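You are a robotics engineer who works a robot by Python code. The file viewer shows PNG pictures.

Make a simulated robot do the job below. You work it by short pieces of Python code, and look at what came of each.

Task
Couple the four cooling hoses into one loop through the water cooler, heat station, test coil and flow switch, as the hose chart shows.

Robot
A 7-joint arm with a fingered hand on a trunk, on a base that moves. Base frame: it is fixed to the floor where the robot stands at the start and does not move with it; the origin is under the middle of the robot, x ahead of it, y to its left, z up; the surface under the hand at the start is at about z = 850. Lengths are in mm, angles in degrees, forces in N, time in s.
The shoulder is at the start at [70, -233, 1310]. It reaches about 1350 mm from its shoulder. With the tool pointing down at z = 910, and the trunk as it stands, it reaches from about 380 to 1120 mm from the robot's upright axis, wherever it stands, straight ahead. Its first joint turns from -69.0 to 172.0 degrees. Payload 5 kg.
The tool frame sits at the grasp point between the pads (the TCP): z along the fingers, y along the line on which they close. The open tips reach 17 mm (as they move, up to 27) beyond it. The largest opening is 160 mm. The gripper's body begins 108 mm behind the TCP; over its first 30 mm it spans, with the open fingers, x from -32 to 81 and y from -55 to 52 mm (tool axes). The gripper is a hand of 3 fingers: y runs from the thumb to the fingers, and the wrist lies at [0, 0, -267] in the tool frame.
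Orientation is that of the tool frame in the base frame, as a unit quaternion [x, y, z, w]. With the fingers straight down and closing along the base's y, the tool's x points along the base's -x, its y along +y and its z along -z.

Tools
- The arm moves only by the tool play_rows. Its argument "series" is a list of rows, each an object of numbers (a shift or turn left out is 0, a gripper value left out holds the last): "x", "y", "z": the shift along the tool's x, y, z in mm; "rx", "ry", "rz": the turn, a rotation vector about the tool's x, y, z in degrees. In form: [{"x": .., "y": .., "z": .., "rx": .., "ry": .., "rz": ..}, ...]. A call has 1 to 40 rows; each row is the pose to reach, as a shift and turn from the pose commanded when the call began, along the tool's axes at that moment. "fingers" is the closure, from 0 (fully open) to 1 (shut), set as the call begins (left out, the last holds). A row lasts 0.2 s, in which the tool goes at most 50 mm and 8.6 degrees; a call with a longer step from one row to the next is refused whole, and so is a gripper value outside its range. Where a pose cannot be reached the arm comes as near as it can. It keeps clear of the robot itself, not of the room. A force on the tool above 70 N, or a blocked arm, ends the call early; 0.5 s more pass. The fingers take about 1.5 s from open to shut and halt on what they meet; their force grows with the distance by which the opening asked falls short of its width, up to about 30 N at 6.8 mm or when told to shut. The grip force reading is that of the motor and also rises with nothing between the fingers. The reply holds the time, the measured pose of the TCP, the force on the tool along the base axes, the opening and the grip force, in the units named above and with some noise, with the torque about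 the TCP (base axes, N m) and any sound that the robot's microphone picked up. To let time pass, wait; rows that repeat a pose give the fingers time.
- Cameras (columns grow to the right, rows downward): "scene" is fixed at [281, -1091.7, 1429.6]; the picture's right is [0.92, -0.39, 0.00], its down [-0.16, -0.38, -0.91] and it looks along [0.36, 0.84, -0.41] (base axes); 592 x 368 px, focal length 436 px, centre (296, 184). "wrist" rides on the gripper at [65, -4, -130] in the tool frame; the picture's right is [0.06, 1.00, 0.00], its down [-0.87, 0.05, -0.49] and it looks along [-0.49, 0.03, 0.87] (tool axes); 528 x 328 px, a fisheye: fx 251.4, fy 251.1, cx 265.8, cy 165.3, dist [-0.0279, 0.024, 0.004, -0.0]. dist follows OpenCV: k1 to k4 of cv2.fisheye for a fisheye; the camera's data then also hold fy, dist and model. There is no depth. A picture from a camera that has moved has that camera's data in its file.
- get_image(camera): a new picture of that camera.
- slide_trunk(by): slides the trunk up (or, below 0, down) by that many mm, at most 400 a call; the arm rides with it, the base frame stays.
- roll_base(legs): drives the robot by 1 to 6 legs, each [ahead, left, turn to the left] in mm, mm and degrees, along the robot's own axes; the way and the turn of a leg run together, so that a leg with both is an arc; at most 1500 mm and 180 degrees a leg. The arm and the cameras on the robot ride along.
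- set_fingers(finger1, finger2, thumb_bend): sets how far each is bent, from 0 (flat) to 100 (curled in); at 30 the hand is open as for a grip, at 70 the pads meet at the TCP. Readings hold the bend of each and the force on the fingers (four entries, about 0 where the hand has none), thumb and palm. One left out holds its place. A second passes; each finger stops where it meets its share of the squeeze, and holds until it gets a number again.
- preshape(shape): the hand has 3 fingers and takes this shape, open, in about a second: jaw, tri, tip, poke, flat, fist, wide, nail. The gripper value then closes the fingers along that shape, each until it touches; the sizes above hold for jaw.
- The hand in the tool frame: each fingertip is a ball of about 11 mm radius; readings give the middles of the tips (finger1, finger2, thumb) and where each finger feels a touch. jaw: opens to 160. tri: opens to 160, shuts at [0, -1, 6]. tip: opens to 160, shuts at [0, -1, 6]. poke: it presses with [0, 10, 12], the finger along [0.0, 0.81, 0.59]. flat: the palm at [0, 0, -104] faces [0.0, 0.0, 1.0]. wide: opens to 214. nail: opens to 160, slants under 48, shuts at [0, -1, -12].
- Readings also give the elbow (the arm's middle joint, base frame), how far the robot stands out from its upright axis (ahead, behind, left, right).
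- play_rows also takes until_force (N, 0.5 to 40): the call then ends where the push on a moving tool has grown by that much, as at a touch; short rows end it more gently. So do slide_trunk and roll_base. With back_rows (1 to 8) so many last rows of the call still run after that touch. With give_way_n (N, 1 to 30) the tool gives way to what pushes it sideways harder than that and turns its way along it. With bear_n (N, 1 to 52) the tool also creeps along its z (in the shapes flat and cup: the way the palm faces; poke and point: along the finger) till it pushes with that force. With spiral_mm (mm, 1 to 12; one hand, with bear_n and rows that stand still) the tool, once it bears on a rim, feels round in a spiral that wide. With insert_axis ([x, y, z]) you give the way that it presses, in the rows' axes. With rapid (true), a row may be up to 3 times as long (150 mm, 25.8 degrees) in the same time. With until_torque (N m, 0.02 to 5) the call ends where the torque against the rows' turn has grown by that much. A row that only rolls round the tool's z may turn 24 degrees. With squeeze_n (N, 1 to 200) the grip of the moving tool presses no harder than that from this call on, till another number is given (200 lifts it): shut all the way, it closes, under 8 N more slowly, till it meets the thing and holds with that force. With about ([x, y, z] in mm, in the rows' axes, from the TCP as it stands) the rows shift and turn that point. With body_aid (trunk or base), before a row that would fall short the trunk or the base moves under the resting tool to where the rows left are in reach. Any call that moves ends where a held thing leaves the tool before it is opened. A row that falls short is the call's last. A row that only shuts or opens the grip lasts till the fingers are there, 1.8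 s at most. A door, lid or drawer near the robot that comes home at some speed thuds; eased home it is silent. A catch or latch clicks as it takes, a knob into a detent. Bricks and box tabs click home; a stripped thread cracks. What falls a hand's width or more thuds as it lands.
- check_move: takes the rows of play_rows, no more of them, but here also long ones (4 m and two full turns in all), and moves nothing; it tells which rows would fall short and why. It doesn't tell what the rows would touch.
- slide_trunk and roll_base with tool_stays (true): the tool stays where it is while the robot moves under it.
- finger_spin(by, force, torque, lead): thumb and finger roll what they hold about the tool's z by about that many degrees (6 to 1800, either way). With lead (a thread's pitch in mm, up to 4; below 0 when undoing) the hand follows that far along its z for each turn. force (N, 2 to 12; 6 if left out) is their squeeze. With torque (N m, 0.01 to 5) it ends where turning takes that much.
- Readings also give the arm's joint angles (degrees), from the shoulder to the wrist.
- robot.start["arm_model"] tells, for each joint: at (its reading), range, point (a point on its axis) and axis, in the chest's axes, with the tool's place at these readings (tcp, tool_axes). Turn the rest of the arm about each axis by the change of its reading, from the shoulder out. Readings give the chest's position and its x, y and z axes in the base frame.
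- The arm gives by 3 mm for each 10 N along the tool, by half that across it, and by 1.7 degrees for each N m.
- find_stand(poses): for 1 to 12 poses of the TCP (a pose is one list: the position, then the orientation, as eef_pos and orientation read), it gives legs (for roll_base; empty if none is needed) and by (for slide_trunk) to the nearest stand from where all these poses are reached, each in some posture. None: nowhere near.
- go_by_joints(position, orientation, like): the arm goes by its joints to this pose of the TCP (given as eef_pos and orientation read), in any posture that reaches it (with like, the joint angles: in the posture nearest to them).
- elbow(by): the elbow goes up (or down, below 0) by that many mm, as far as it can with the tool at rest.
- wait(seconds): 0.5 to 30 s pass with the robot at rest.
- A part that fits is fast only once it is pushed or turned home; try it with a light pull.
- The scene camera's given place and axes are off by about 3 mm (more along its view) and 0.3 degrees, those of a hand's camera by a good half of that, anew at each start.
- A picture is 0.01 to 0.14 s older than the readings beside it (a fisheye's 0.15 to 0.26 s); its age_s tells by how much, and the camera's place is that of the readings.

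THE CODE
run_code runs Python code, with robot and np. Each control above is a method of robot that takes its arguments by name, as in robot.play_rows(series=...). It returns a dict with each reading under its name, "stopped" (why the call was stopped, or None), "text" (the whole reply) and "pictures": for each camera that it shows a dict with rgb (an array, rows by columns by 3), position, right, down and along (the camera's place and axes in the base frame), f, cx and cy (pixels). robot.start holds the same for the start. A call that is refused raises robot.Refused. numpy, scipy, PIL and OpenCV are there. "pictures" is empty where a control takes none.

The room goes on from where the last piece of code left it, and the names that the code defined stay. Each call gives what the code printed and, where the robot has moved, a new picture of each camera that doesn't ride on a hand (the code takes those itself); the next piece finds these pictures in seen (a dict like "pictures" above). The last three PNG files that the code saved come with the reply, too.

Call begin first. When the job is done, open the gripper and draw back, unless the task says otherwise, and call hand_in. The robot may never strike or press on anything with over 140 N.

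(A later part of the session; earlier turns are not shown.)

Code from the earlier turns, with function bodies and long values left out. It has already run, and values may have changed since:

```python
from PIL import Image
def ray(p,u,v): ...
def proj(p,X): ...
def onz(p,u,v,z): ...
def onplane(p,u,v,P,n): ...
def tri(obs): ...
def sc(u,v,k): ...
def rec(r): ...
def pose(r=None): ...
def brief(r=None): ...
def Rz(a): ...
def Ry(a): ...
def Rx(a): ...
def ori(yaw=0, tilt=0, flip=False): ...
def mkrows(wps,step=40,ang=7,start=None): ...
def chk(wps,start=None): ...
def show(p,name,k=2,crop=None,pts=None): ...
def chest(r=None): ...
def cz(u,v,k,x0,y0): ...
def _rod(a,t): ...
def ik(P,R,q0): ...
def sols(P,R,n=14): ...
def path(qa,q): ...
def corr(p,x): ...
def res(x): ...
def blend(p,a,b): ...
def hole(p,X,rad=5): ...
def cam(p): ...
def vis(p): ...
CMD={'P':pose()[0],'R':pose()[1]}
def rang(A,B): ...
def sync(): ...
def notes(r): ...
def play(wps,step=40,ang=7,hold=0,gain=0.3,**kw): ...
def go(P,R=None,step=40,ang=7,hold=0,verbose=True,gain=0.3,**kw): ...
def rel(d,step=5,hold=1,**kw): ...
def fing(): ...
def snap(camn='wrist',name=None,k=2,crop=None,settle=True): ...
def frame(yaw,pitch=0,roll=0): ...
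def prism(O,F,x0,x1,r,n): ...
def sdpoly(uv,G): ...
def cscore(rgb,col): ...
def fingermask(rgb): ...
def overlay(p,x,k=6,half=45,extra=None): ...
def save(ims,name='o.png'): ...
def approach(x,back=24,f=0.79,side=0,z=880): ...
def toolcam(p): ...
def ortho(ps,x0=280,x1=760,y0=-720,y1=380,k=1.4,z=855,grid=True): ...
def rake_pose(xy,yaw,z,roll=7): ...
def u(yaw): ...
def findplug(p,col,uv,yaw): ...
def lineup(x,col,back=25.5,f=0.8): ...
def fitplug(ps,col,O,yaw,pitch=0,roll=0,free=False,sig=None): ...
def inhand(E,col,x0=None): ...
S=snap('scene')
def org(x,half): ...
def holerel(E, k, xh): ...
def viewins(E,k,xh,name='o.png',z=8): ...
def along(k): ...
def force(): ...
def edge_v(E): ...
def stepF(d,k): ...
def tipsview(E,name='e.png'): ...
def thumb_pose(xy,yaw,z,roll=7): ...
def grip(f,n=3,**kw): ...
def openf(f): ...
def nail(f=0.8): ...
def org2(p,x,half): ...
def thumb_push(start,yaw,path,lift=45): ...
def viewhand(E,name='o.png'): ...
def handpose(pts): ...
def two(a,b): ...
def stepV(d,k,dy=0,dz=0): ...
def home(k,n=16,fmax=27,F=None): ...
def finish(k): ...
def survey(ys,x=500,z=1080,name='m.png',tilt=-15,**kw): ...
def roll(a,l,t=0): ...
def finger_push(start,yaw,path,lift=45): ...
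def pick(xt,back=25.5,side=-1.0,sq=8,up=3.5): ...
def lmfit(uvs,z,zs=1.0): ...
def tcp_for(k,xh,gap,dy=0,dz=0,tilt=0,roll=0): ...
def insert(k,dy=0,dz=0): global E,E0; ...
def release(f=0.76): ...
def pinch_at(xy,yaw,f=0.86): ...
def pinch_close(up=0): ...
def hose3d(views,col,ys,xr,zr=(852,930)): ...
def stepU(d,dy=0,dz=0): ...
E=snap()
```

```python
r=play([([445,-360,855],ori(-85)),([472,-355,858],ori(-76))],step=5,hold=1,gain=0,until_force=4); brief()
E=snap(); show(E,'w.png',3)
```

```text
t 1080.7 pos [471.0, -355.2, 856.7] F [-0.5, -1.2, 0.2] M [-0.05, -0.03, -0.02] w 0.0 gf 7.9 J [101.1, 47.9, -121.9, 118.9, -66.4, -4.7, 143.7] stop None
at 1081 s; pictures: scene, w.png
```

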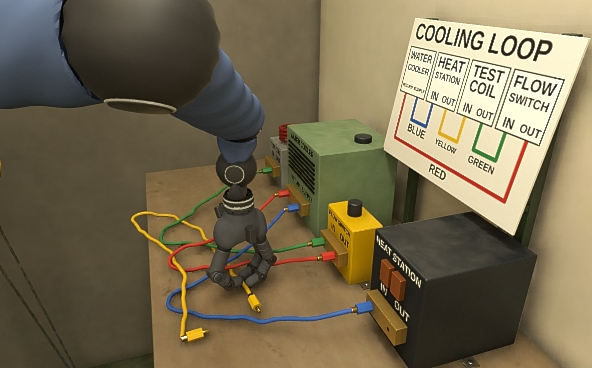

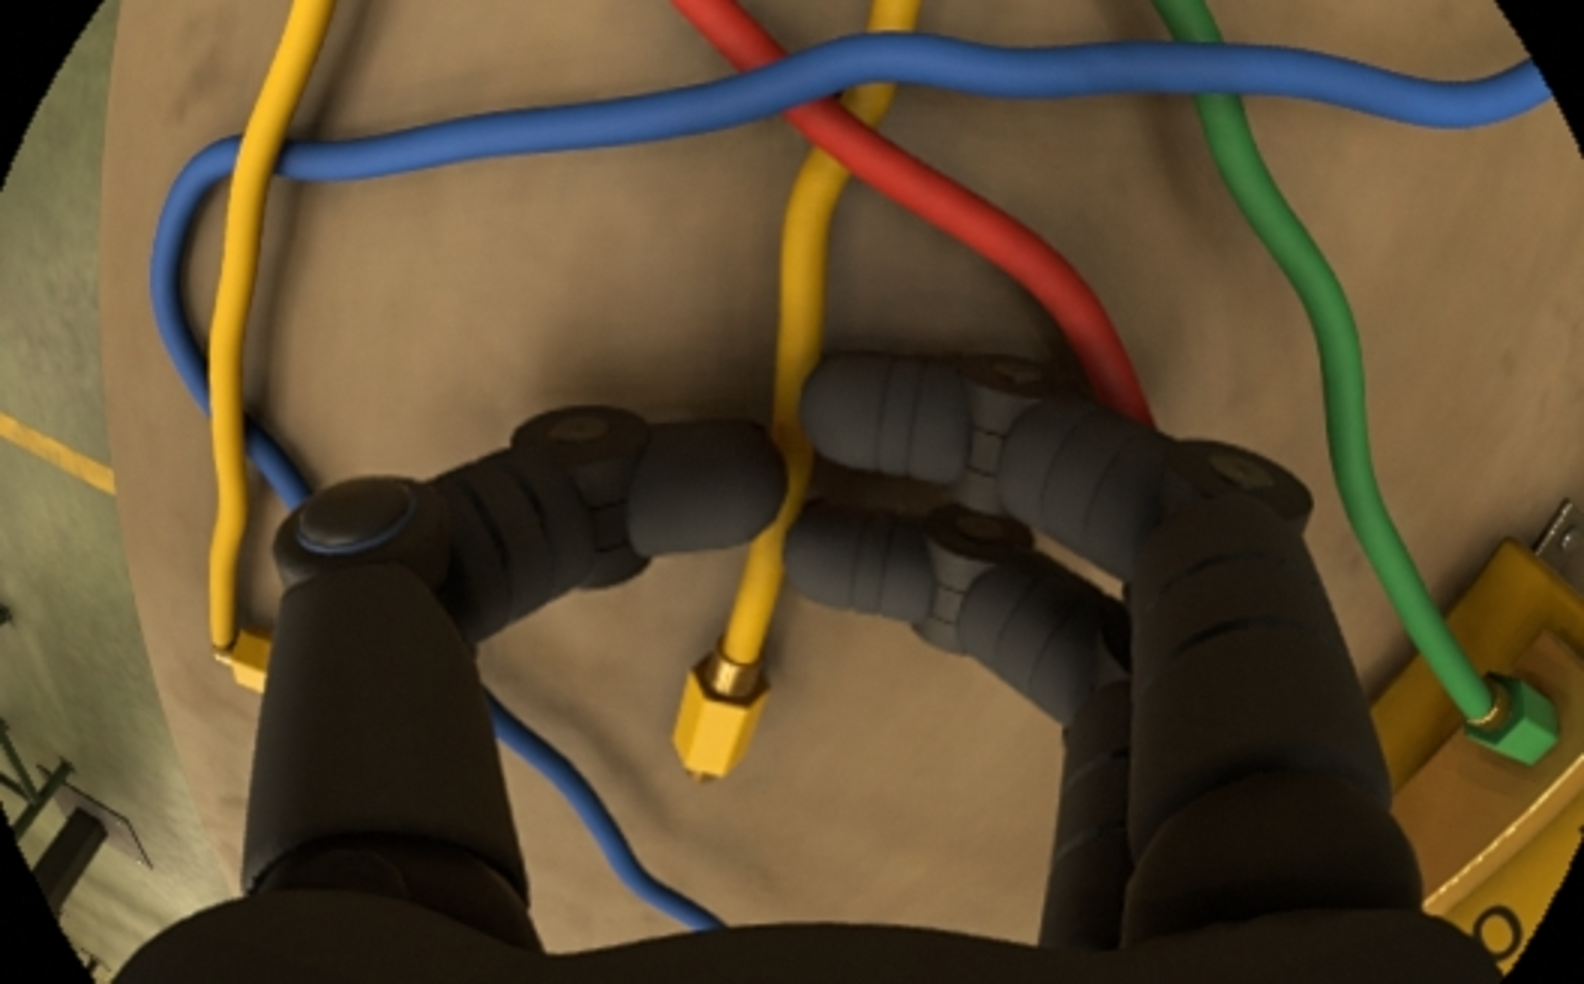

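```python
r=play([([465,-372,880],ori(-76)),([460,-385,900],ori(-76,8))],step=6,hold=1,gain=0,until_force=4); brief()
E=snap(); S=snap('scene'); save([show(E,None,2),show(S,None,4,(150,230,330,368))],'w.png')
```

```text
t 1083.9 pos [459.3, -383.3, 900.3] F [0.4, 0.9, -1.8] M [-0.02, 0.02, 0.0] w 0.0 gf 7.9 J [105.7, 46.6, -123.0, 123.2, -73.8, -6.9, 149.6] stop None
Traceback (most recent call last):
  File "code137", line 2, in <module>
    E=snap(); S=snap('scene'); save([show(E,None,2),show(S,None,4,(150,230,330,368))],'w.png')
                               ~~~~^^^^^^^^^^^^^^^^^^^^^^^^^^^^^^^^^^^^^^^^^^^^^^^^^^^^^^^^^^^
  File "code25", line 47, in save
    def save(ims,name='o.png'): Image.fromarray(np.hstack(ims)).save(name)
                                                ~~~~~~~~~^^^^^
ValueError: all the input array dimensions except for the concatenation axis must match exactly, but along dimension 0, the array at index 0 has size 656 and the array at index 1 has size 552
at 1084 s; pictures: scene
```

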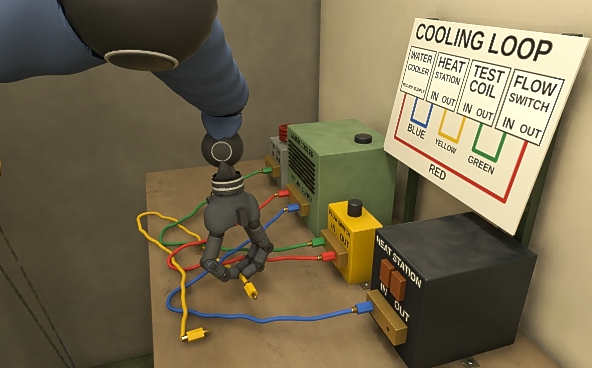

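```python
def save(ims,name='o.png'):
    h=max(i.shape[0] for i in ims)
    Image.fromarray(np.hstack([np.pad(i,((0,h-i.shape[0]),(0,0),(0,0))) for i in ims])).save(name)
save([show(E,None,2),show(S,None,4,(150,200,330,368))],'w.png')
```

```text
at 1084 s; pictures: w.png
```

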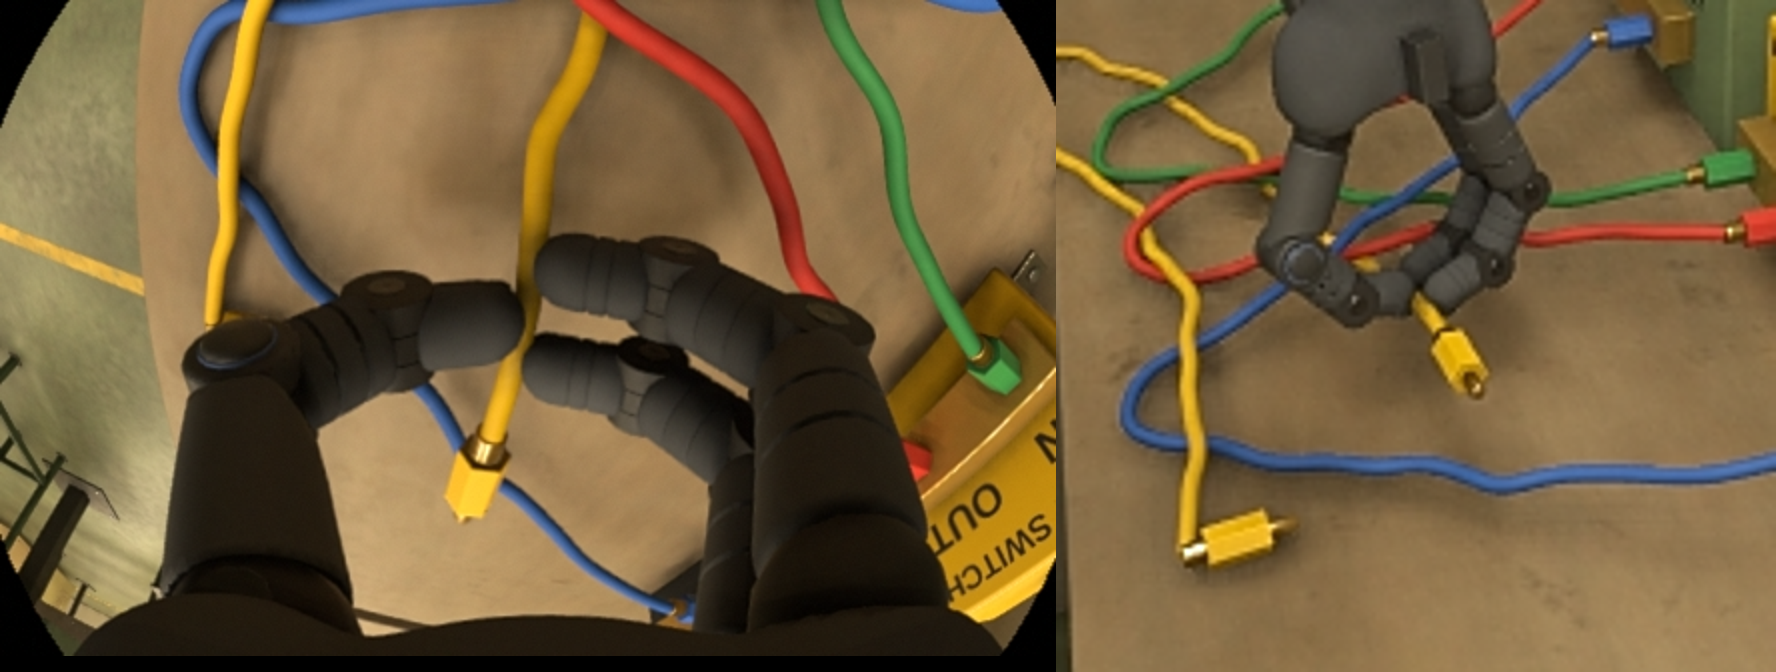

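```python
r=play([([445,-480,900],ori(-74,8)),([420,-585,885],ori(-65,3))],step=8,hold=1,gain=0,until_force=5); brief()
E=snap(); S=snap('scene'); save([show(E,None,2),show(S,None,4,(110,190,330,368))],'w.png')
```

```text
t 1093.1 pos [420.6, -582.4, 884.6] F [0.2, 1.7, -0.9] M [0.04, 0.0, -0.04] w 0.0 gf 8.2 J [110.2, 71.4, -127.6, 119.2, -72.3, -6.7, 110.3] stop None
at 1094 s; pictures: scene, w.png
```

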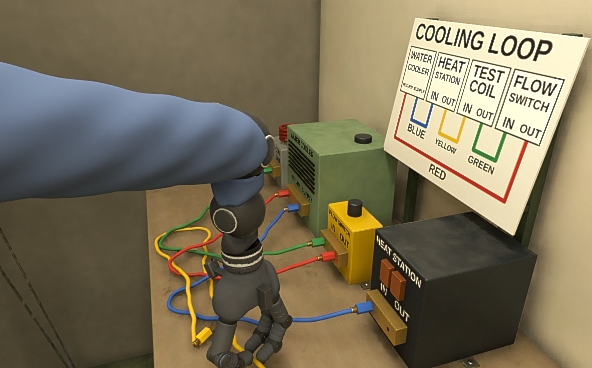

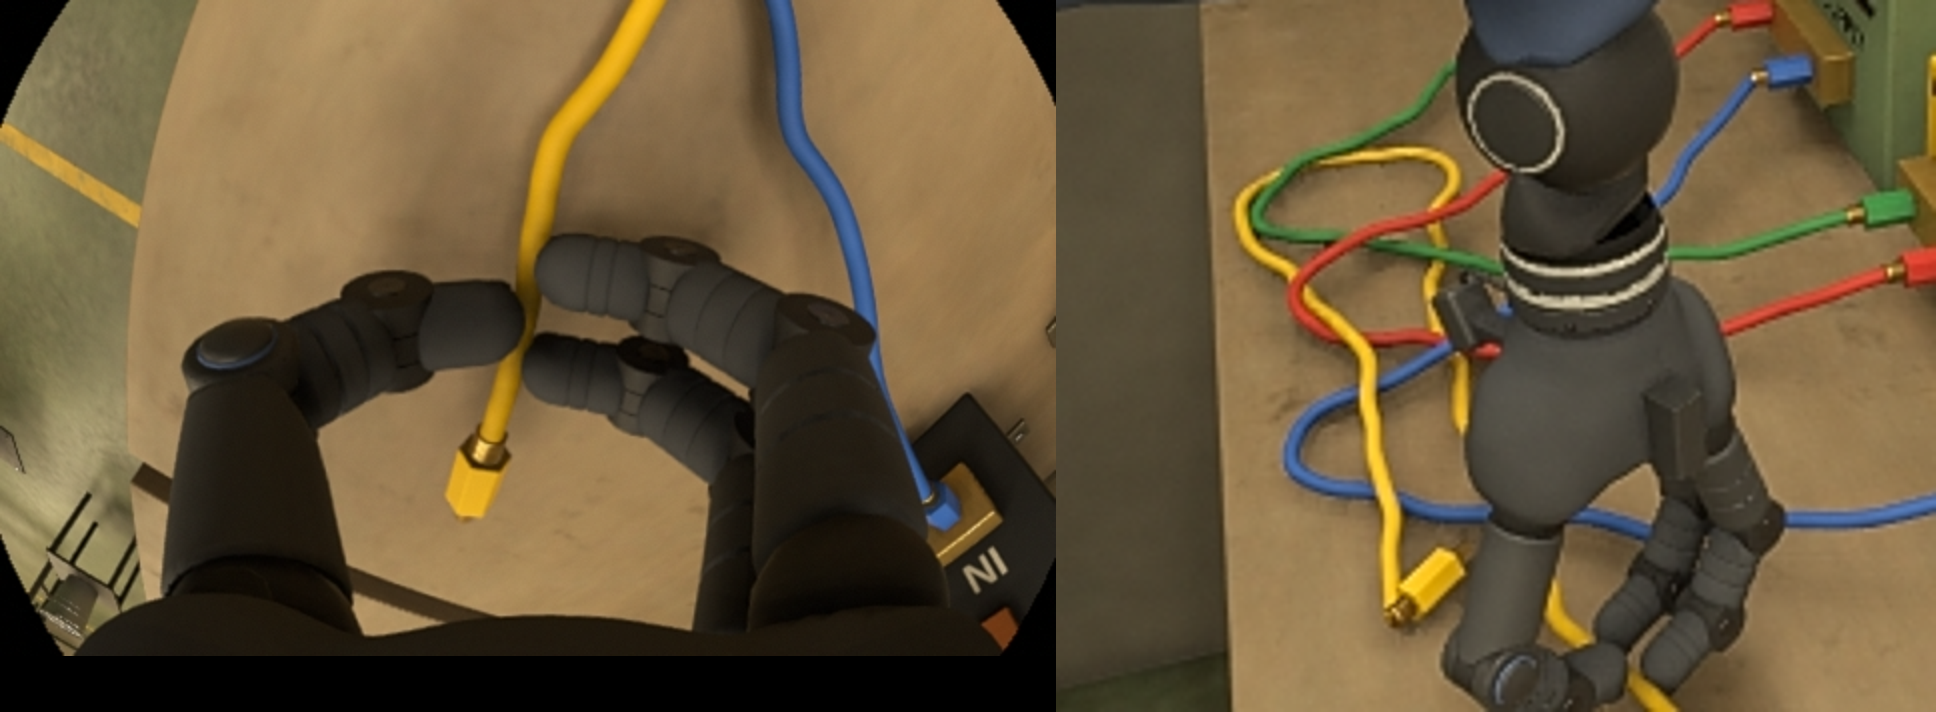

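```python
go([420,-585,862],ori(-65),step=6,gain=0,verbose=False)
r=rel([0,0,-16],step=1.5,hold=0,until_force=2.5,verbose=False); print('touch z',CMD['P'][2])
rel([0,0,3],step=2,hold=0,verbose=False)
openf(0.8); fing()
rel([0,0,22],step=5,hold=1)
E=snap(); show(E,'w.png',2)
```

```text
NOTE ["stopped in row 10: the force on the tool changed by as much as was asked; the commanded pose now lies on the row's line, as far along as the tool got"]
touch z 852.8
w 31.1 gf 0.1 tips [[15.4, 26.2, -11.4], [-14.5, 26.1, -11.8], [0.5, -29.1, -13.3]] ff [0.1, 0.0, 0.0, 0.1, 0.0, 0.0] touch None F [0.6, 0.3, -0.8]
t 1101.9 pos [419.0, -584.1, 876.3] F [0.7, -0.3, 0.0] M [-0.03, 0.07, 0.01] w 31.1 gf 0.1 J [106.1, 73.1, -122.1, 117.6, -73.6, -4.2, 107.5] stop None
at 1102 s; pictures: scene, w.png
```

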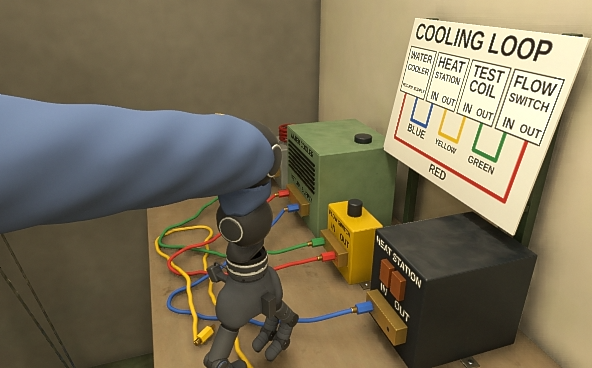

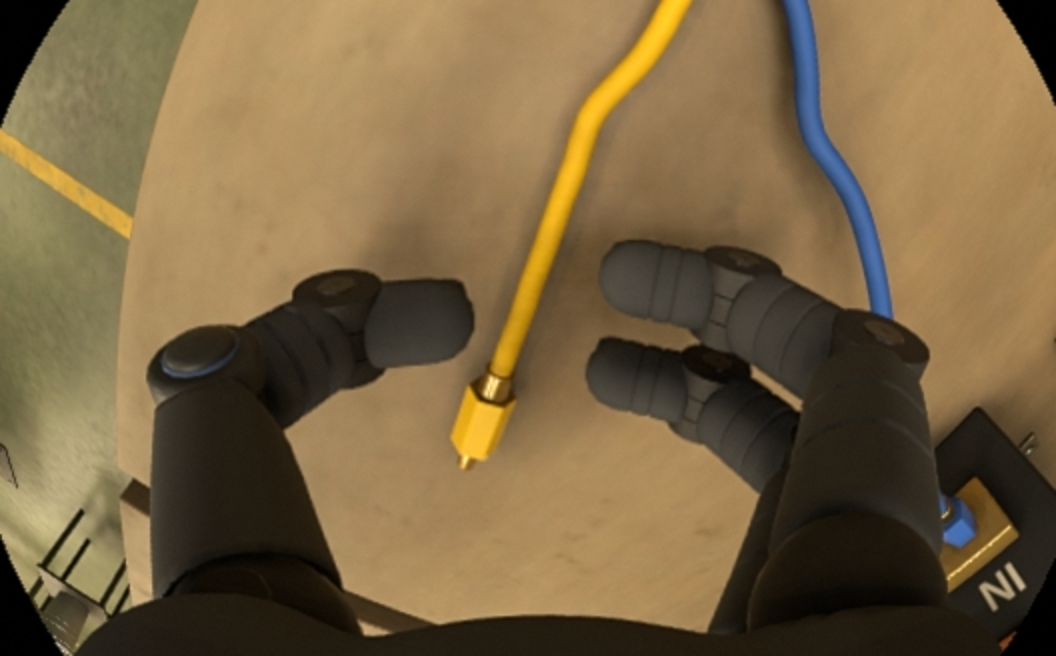

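```python
x=findplug(E,'y',(235,228),-79); print(x)
im0=overlay(E,x)
xt=lineup(x,'y',back=26.0)
Image.fromarray(im0).save('a.png'); brief()
```

```text
[ 432.8  -659.49  858.    -80.44   -0.      0.7 ]
t 1104.8 pos [427.7, -633.1, 887.5] F [0.1, -0.2, -0.9] M [0.02, -0.01, 0.0] w 31.1 gf 0.0 J [106.1, 76.4, -119.7, 113.2, -75.5, -2.1, 116.0] stop None
[ 433.19 -660.45  858.    -80.49   -0.     -0.02]
t 1106.1 pos [428.6, -634.8, 870.6] F [0.2, -0.1, -0.3] M [-0.03, 0.02, 0.0] w 31.1 gf 0.0 J [104.3, 76.0, -120.0, 112.4, -73.8, -2.9, 115.5] stop None
rel [ 26.52   0.33 -12.99   0.01  -0.01  -0.1 ]
t 1106.6 pos [429.0, -634.9, 870.4] F [-0.1, -0.6, 0.7] M [0.01, -0.02, -0.02] w 31.1 gf 0.1 J [104.3, 76.0, -120.0, 112.4, -73.7, -2.9, 115.5] stop None
at 1107 s; pictures: scene, o.png, a.png
```

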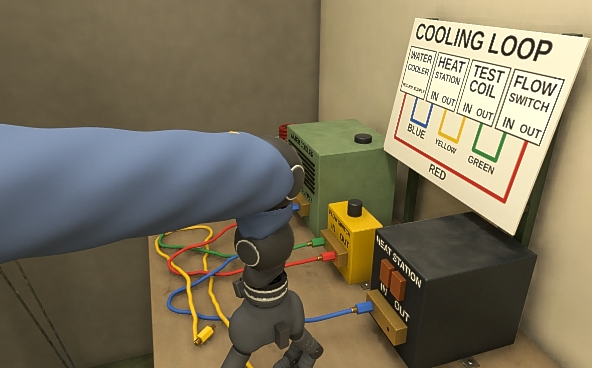

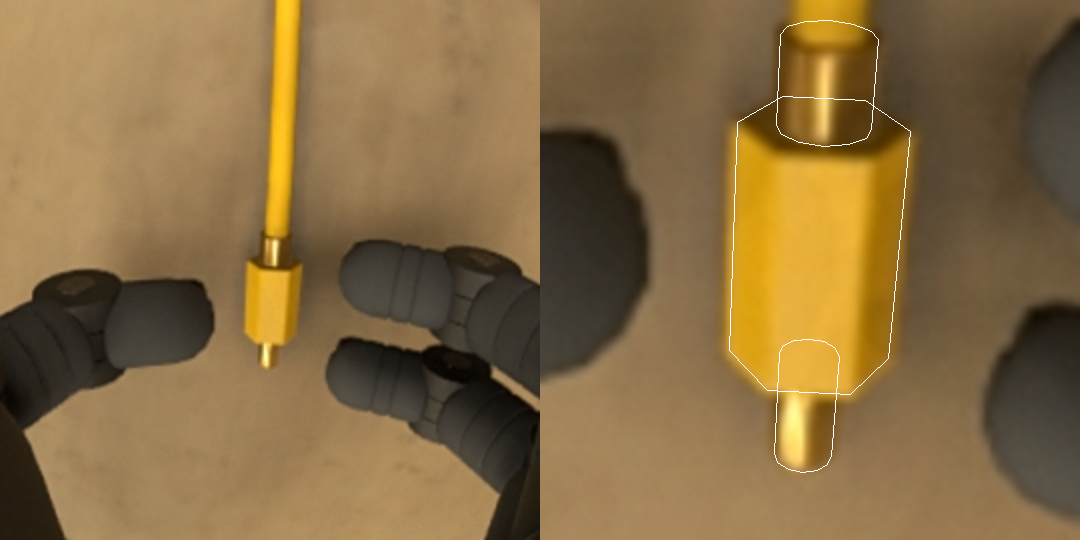

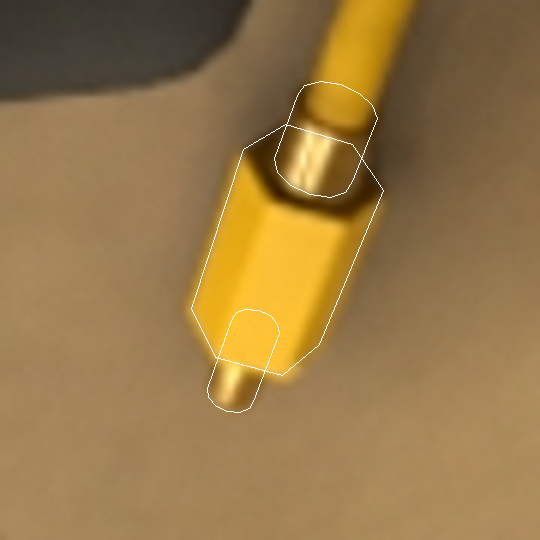

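```python
xh0=np.array([26.5,-1.3,4,-0.8,0,0])
print(chk([([430,-635,905],ori(-80)),([500,-640,905],ori(-30)),tcp_for('hOUT',xh0,25,tilt=3,roll=8),tcp_for('hOUT',xh0,-25,tilt=3,roll=8)]))
ok=pick(xt,back=26.0); print(ok)
E=snap(); viewhand(E); brief()
```

```text
every row is in reach
fingertips at the last pose, as now bent (base frame): [[612.0, -605.0, 919.0], [642.0, -607.0, 921.0], [624.0, -660.0, 914.0]]
  NOTE ["stopped in row 9: the force on the tool changed by as much as was asked; the commanded pose now lies on the row's line, as far along as the tool got"]
touch z 848.6
w 9.0 gf 4.9 tips [[15.0, 11.4, -12.2], [-14.9, 13.5, -11.9], [0.4, -18.8, -12.7]] ff [1.2, 2.9, 0.0, 0.1, 4.3, 0.0] touch [[13.3, 4.1, -8.0], [-14.4, 6.6, -7.1], [-0.1, -10.2, -8.2]] F [-1.0, 0.4, 1.7]
w 6.6 gf 7.9 tips [[15.0, 10.7, -11.7], [-15.0, 13.0, -12.4], [0.6, -18.4, -12.8]] ff [2.8, 4.6, 0.0, 0.1, 7.3, 0.1] touch [[12.5, 4.0, -4.4], [-12.0, 6.3, -5.2], [-2.9, -9.9, -4.6]] F [-0.7, 0.9, -0.5]
w 5.2 gf 22.5 tips [[15.0, 10.7, -11.7], [-15.0, 13.0, -12.4], [0.6, -18.4, -12.8]] ff [7.9, 9.9, 0.1, 0.0, 17.8, 0.0] touch [[12.5, 3.8, -2.5], [-11.8, 5.8, -4.2], [-1.1, -10.2, -4.5]] F [-0.8, 0.7, -1.0]
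True
t 1115.9 pos [430.2, -635.1, 873.5] F [-0.6, 0.7, -0.2] M [-0.04, -0.01, 0.01] w 4.4 gf 21.9 J [103.6, 76.0, -118.6, 112.5, -74.7, -3.1, 115.6] stop None
at 1116 s; pictures: scene, o.png
```

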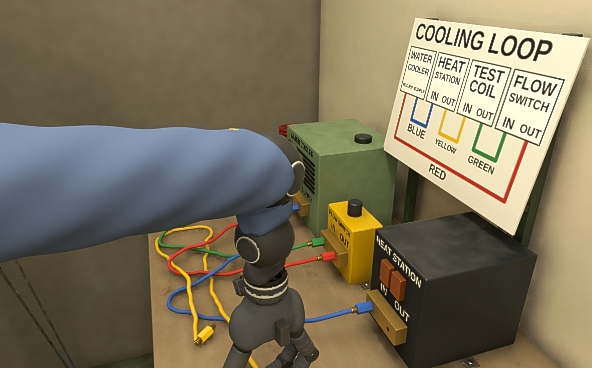

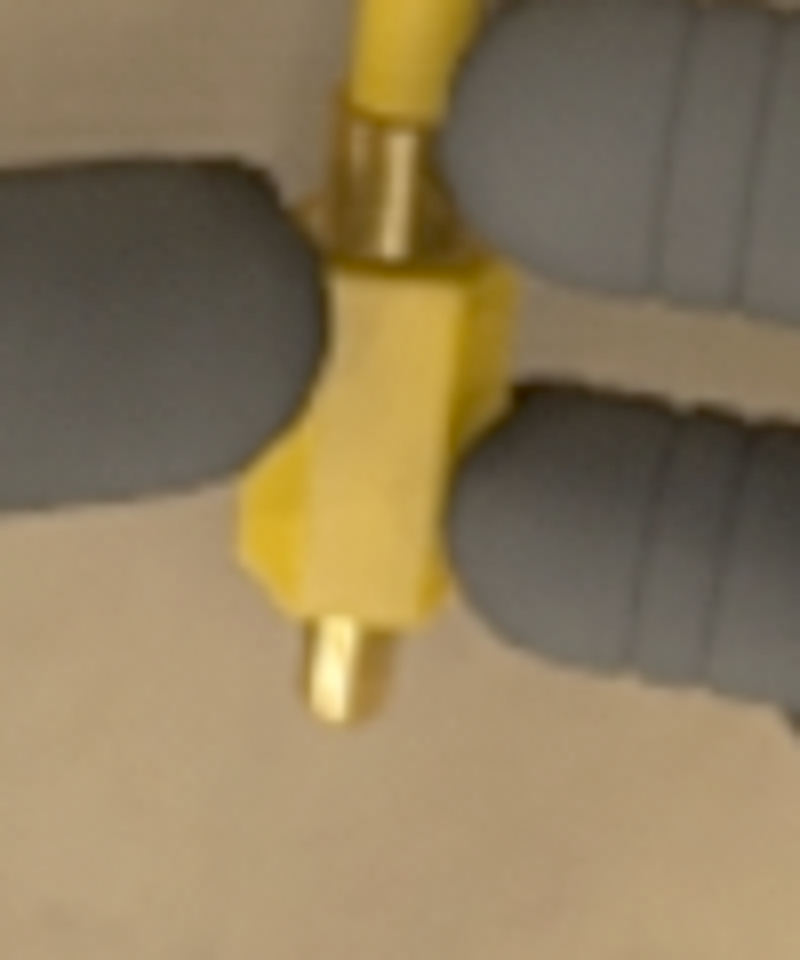

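```python
P,R=tcp_for('hOUT',xh0,25,tilt=3,roll=8)
r=play([([440,-640,900],ori(-72)),([505,-650,905],ori(-30))],step=8,ang=5,hold=0,gain=0,until_force=6); brief()
if not r['stopped']:
    r=go(P,R,step=8,ang=4,hold=2,until_force=6)
E=snap(); viewhand(E); fing()
```

```text
t 1120.1 pos [503.5, -646.5, 906.2] F [-0.6, 2.0, -0.5] M [-0.03, 0.0, -0.08] w 4.2 gf 22.0 J [106.1, 69.7, -119.2, 103.2, -75.3, 1.9, 62.0] stop None
t 1123.7 pos [575.9, -624.1, 903.3] F [0.3, 1.0, -0.9] M [0.01, 0.01, -0.09] w 4.2 gf 22.5 J [103.1, 66.6, -117.4, 95.8, -67.2, 8.0, 32.6] stop None
w 4.2 gf 22.3 tips [[14.9, 10.7, -11.2], [-15.0, 13.0, -12.4], [0.4, -17.7, -11.3]] ff [9.5, 12.3, 0.0, 0.1, 20.8, 0.1] touch [[12.6, 4.1, -2.2], [-12.1, 5.7, -3.8], [-0.7, -9.4, -4.3]] F [-0.2, 1.1, -0.3]
at 1124 s; pictures: scene, o.png
```

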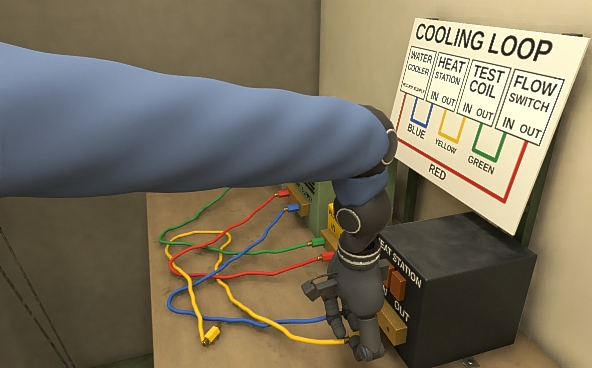

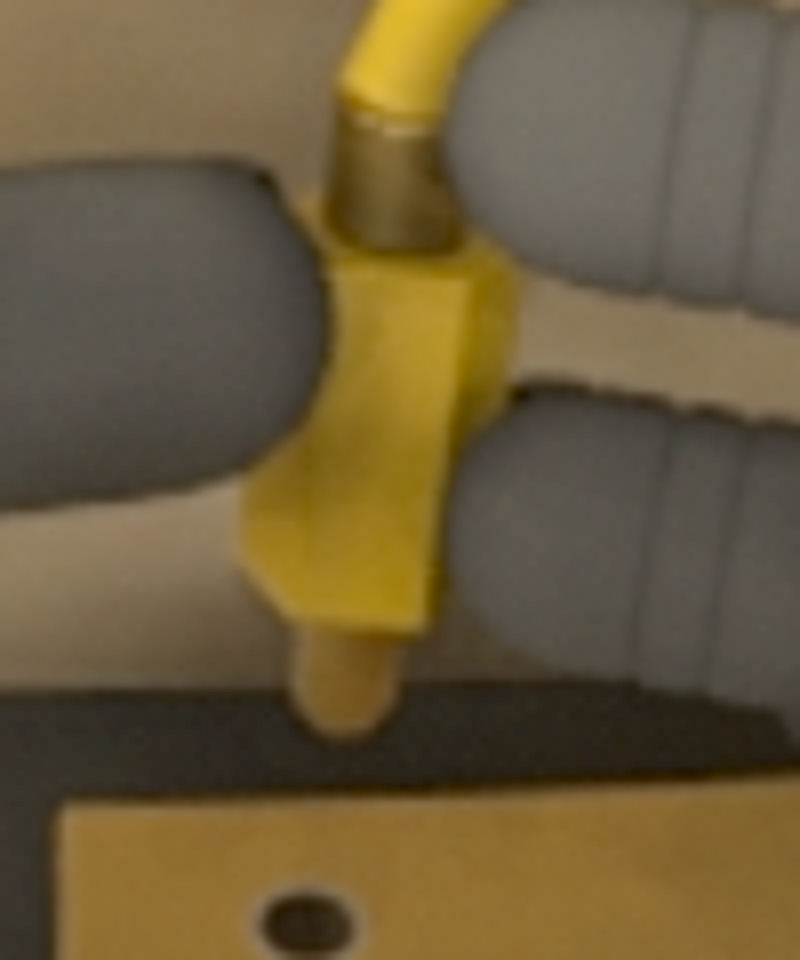

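```python
xh=handpose([(398,128),(397,275),(362,628),(342,742)]); print(xh)
P,R=tcp_for('hOUT',xh,6,dz=0.3,tilt=3+min(xh[4],2),roll=8); print(P)
go(P,R,step=4,ang=2,hold=2,until_force=4)
E=snap(); viewins(E,'hOUT',xh); show(E,'w.png',2); fing()
```

```text
touch [[ 12.77   3.83  -1.73]
 [-11.27   5.93  -2.93]
 [ -1.07  -9.27  -4.13]]
[26.29 -2.17  4.89 -1.79  5.97  0.  ] [ 0.3 -1.6 -0.4  1.7  0.3  0.  -0.1  0.  -0.5  0.2]
[26.29 -2.17  4.89 -1.79  5.97  0.  ]
[ 595.38 -628.49  904.61]
t 1127.2 pos [594.5, -627.0, 905.1] F [0.4, 1.0, -1.1] M [0.0, -0.03, -0.06] w 4.2 gf 22.3 J [102.6, 62.2, -117.7, 89.2, -70.4, 13.0, 28.8] stop None
w 4.2 gf 21.9 tips [[14.9, 10.7, -11.2], [-15.0, 13.0, -12.4], [0.4, -17.7, -11.3]] ff [9.3, 12.3, 0.0, 0.1, 20.9, 0.0] touch [[13.0, 4.2, -1.9], [-11.2, 6.0, -2.5], [-0.9, -9.3, -4.0]] F [0.2, 1.6, -0.6]
at 1128 s; pictures: scene, o.png, w.png
```

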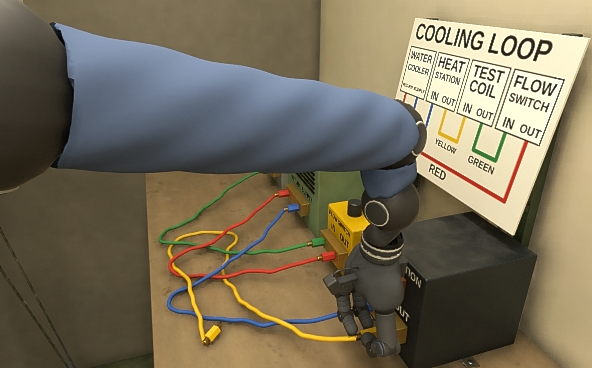

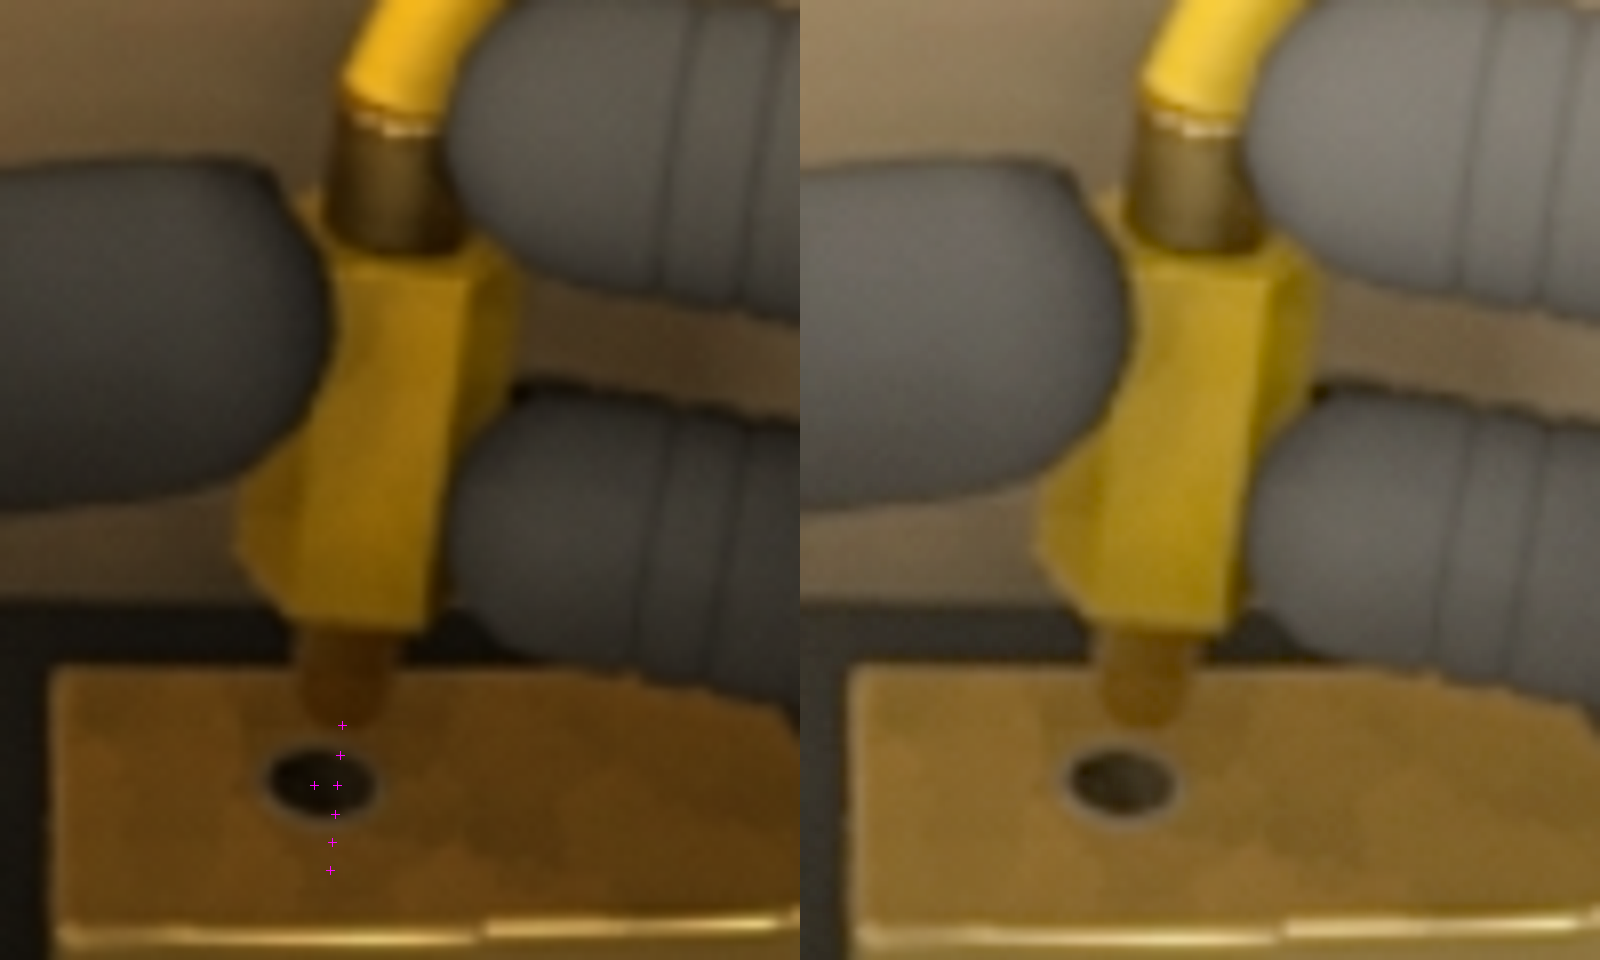

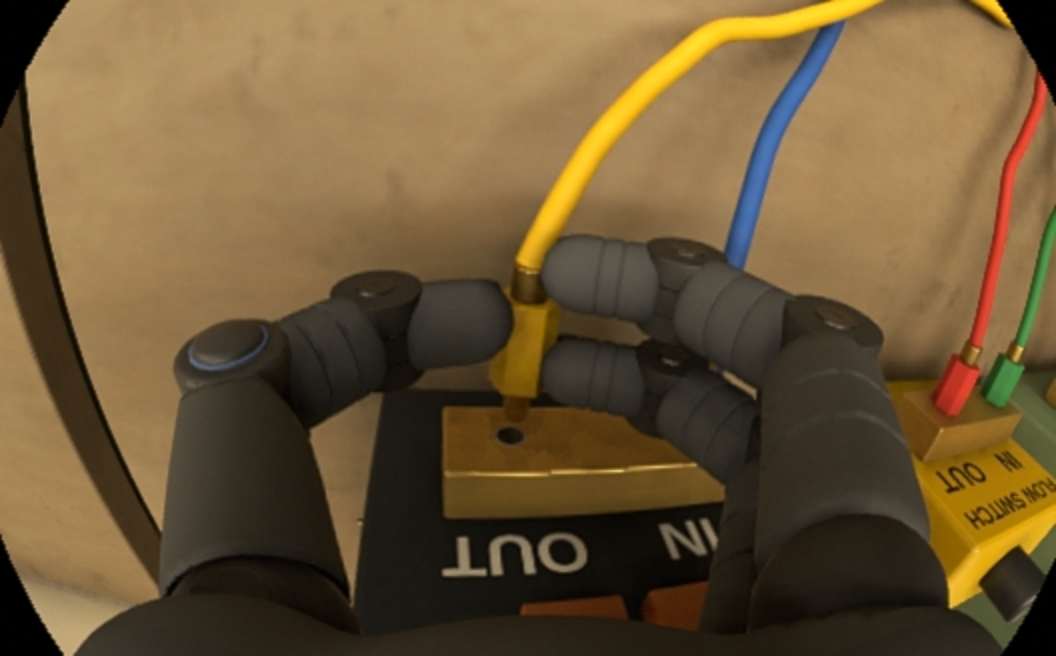

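```python
P,R=tcp_for('hOUT',xh,6,dy=0,dz=0.3,tilt=1.0+xh[4],roll=8); print(P,R[:,2])
go(P,R,step=2,ang=1,hold=3,gain=0)
E=snap(); viewins(E,'hOUT',xh); fing()
```

```text
[ 595.59 -628.51  903.22] [ 0.03  0.14 -0.99]
t 1129.0 pos [596.3, -627.3, 902.4] F [0.5, 0.8, -1.3] M [-0.01, -0.06, -0.05] w 4.2 gf 22.3 J [102.5, 63.4, -117.4, 90.8, -68.9, 11.2, 29.0] stop None
w 4.2 gf 22.0 tips [[14.9, 10.7, -11.2], [-15.0, 13.0, -12.4], [0.4, -17.7, -11.3]] ff [9.5, 12.3, 0.1, 0.0, 20.9, 0.1] touch [[12.4, 4.0, -1.4], [-10.9, 5.9, -3.1], [-1.4, -8.2, -4.3]] F [-0.5, 1.2, -0.2]
at 1130 s; pictures: scene, o.png
```

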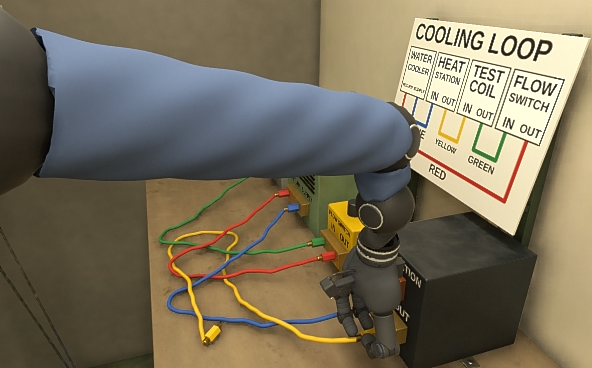

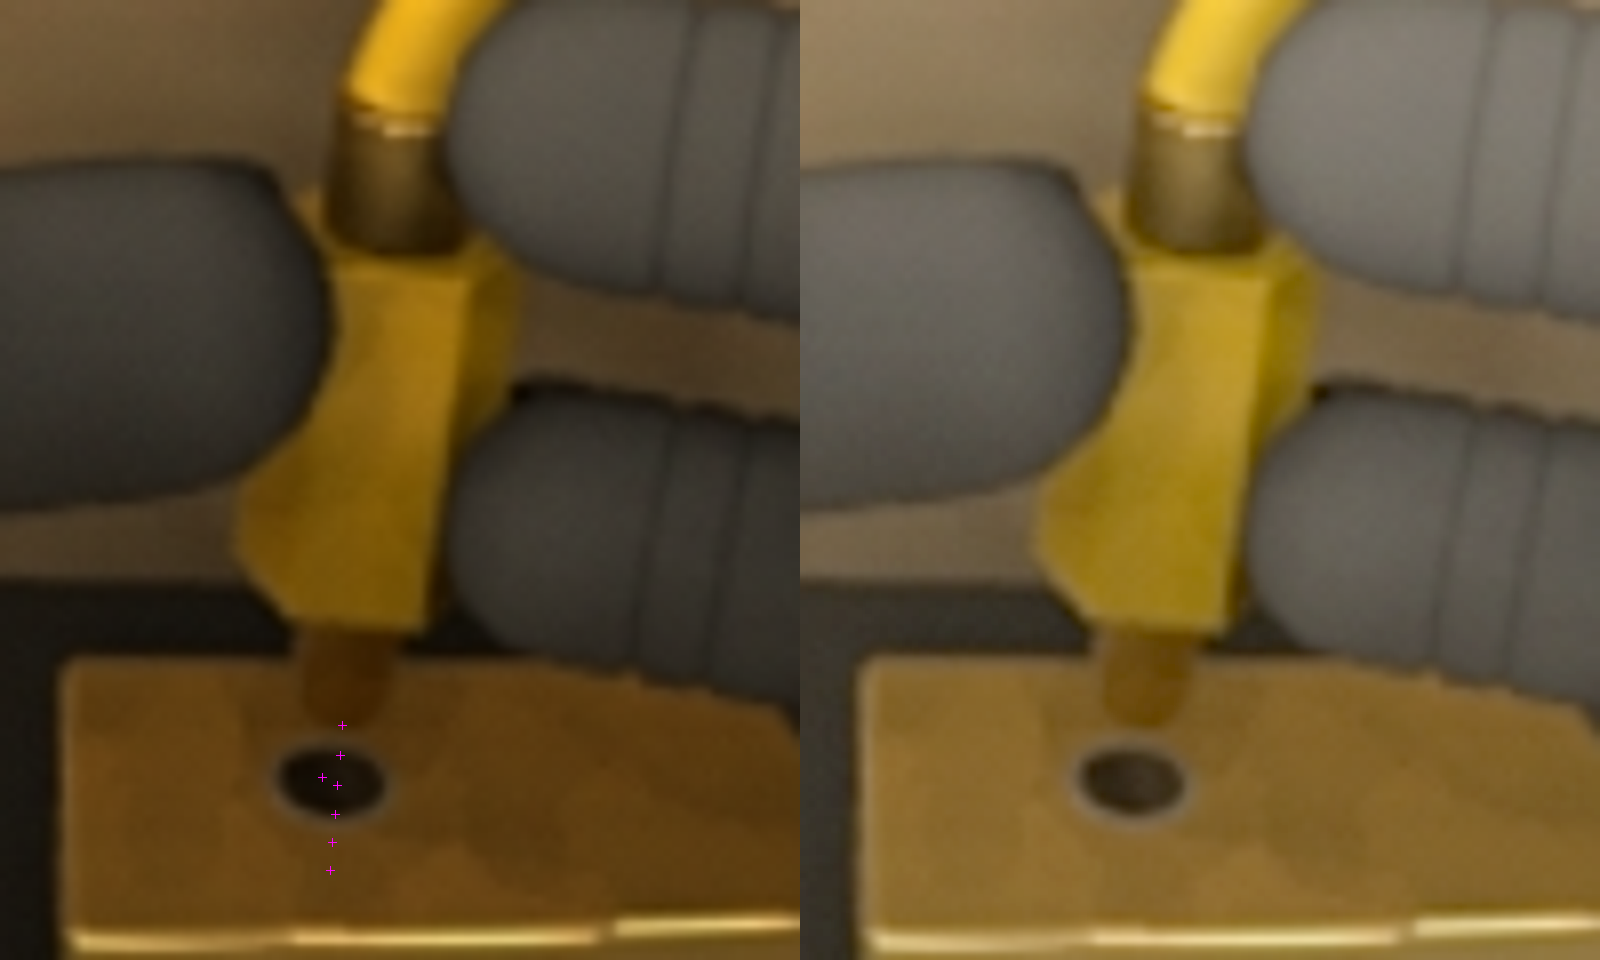

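```python
ok=insert('hOUT',-0.4,0.3); brief()
```

```text
NOTE ["stopped in row 14: the force on the tool changed by as much as was asked; the commanded pose now lies on the row's line, as far along as the tool got"]
[3.86 1.3  1.07] [-2.63  0.07  0.19]
w 4.2 gf 21.7 tips [[14.9, 10.7, -11.2], [-15.0, 13.0, -12.4], [0.4, -17.7, -11.3]] ff [9.2, 13.3, 0.0, 0.1, 22.1, 0.0] touch [[13.3, 3.9, -1.8], [-10.6, 6.2, -4.2], [-2.6, -8.2, -3.5]] F [-2.9, -0.2, 0.3]
+1.5 +0.0 +0.0 [5.61 2.03 0.37] [-6.2   2.08  0.9 ] [-2.3, -4.2, -3.6] 4.0
+1.5 +0.4 +0.0 [ 6.96  1.45 -0.13] [-6.93  1.23  0.68] [-2.2, -4.0, -3.9] 4.0
+1.5 +0.2 +0.0 [7.55 1.6  0.27] [-6.94  0.    1.36] [-1.6, -3.8, -3.9] 4.0
+1.5 +0.0 +0.3 [7.95 1.53 0.37] [-8.89  0.03  1.59] [-2.4, -3.6, -3.6] 4.0
+1.5 +0.0 +0.3 [8.06 1.52 0.07] [-13.05   0.84   3.61] [-1.3, -4.6, -4.0] 4.0
+1.5 +0.0 +0.7 [10.23  1.09  0.2 ] [-15.3    0.23   1.4 ] [-3.4, -4.4, -4.4] 3.8
+1.5 +0.0 +0.3 [8.92 2.32 2.31] [-18.03   0.26   1.11] [-3.8, -5.2, -4.1] 3.8
+1.5 +0.0 +0.0 [9.45 2.33 2.34] [-19.82   1.12   1.91] [-3.9, -4.8, -4.4] 3.8
+1.5 +0.0 +0.4 [12.59  0.32  2.01] [-19.     0.69   1.49] [-4.0, -5.1, -4.4] 3.7
+1.5 +0.0 +0.3 [14.73 -0.01  1.91] [-19.65   0.44   2.56] [-4.5, -5.4, -4.6] 3.7
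+1.5 +0.0 +0.5 [15.55 -0.24  1.31] [-20.53   0.42   1.83] [-2.8, -4.1, -3.9] 3.6
+1.5 +0.0 +0.4 [15.3   0.34  2.41] [-22.45   0.36   1.07] [-3.1, -4.7, -3.3] 3.6
+1.5 +0.0 +0.0 [16.29 -0.54  2.12] [-25.38   0.51   2.  ] [-3.5, -5.7, -3.7] 3.6
+1.5 +0.0 +0.4 [16.8  -0.52  2.22] [-30.29  -0.19   2.79] [-4.3, -5.5, -4.4] 3.6
home False
w 3.6 gf 25.9 tips [[14.9, 11.1, -11.9], [-15.2, 13.5, -11.5], [0.4, -17.7, -11.3]] ff [13.8, 23.5, 0.1, 0.0, 26.9, 0.0] touch [[15.3, 4.1, -4.3], [-16.2, 8.4, -5.5], [-2.2, -10.0, -4.4]] F [-30.9, 1.5, 2.7]
t 1145.6 pos [618.2, -631.1, 905.3] F [-30.7, 0.5, 2.6] M [-0.04, -0.21, 0.11] w 3.6 gf 26.0 J [101.4, 60.7, -116.8, 86.2, -69.3, 12.7, 27.3] stop None
at 1146 s; pictures: scene, o.png
```

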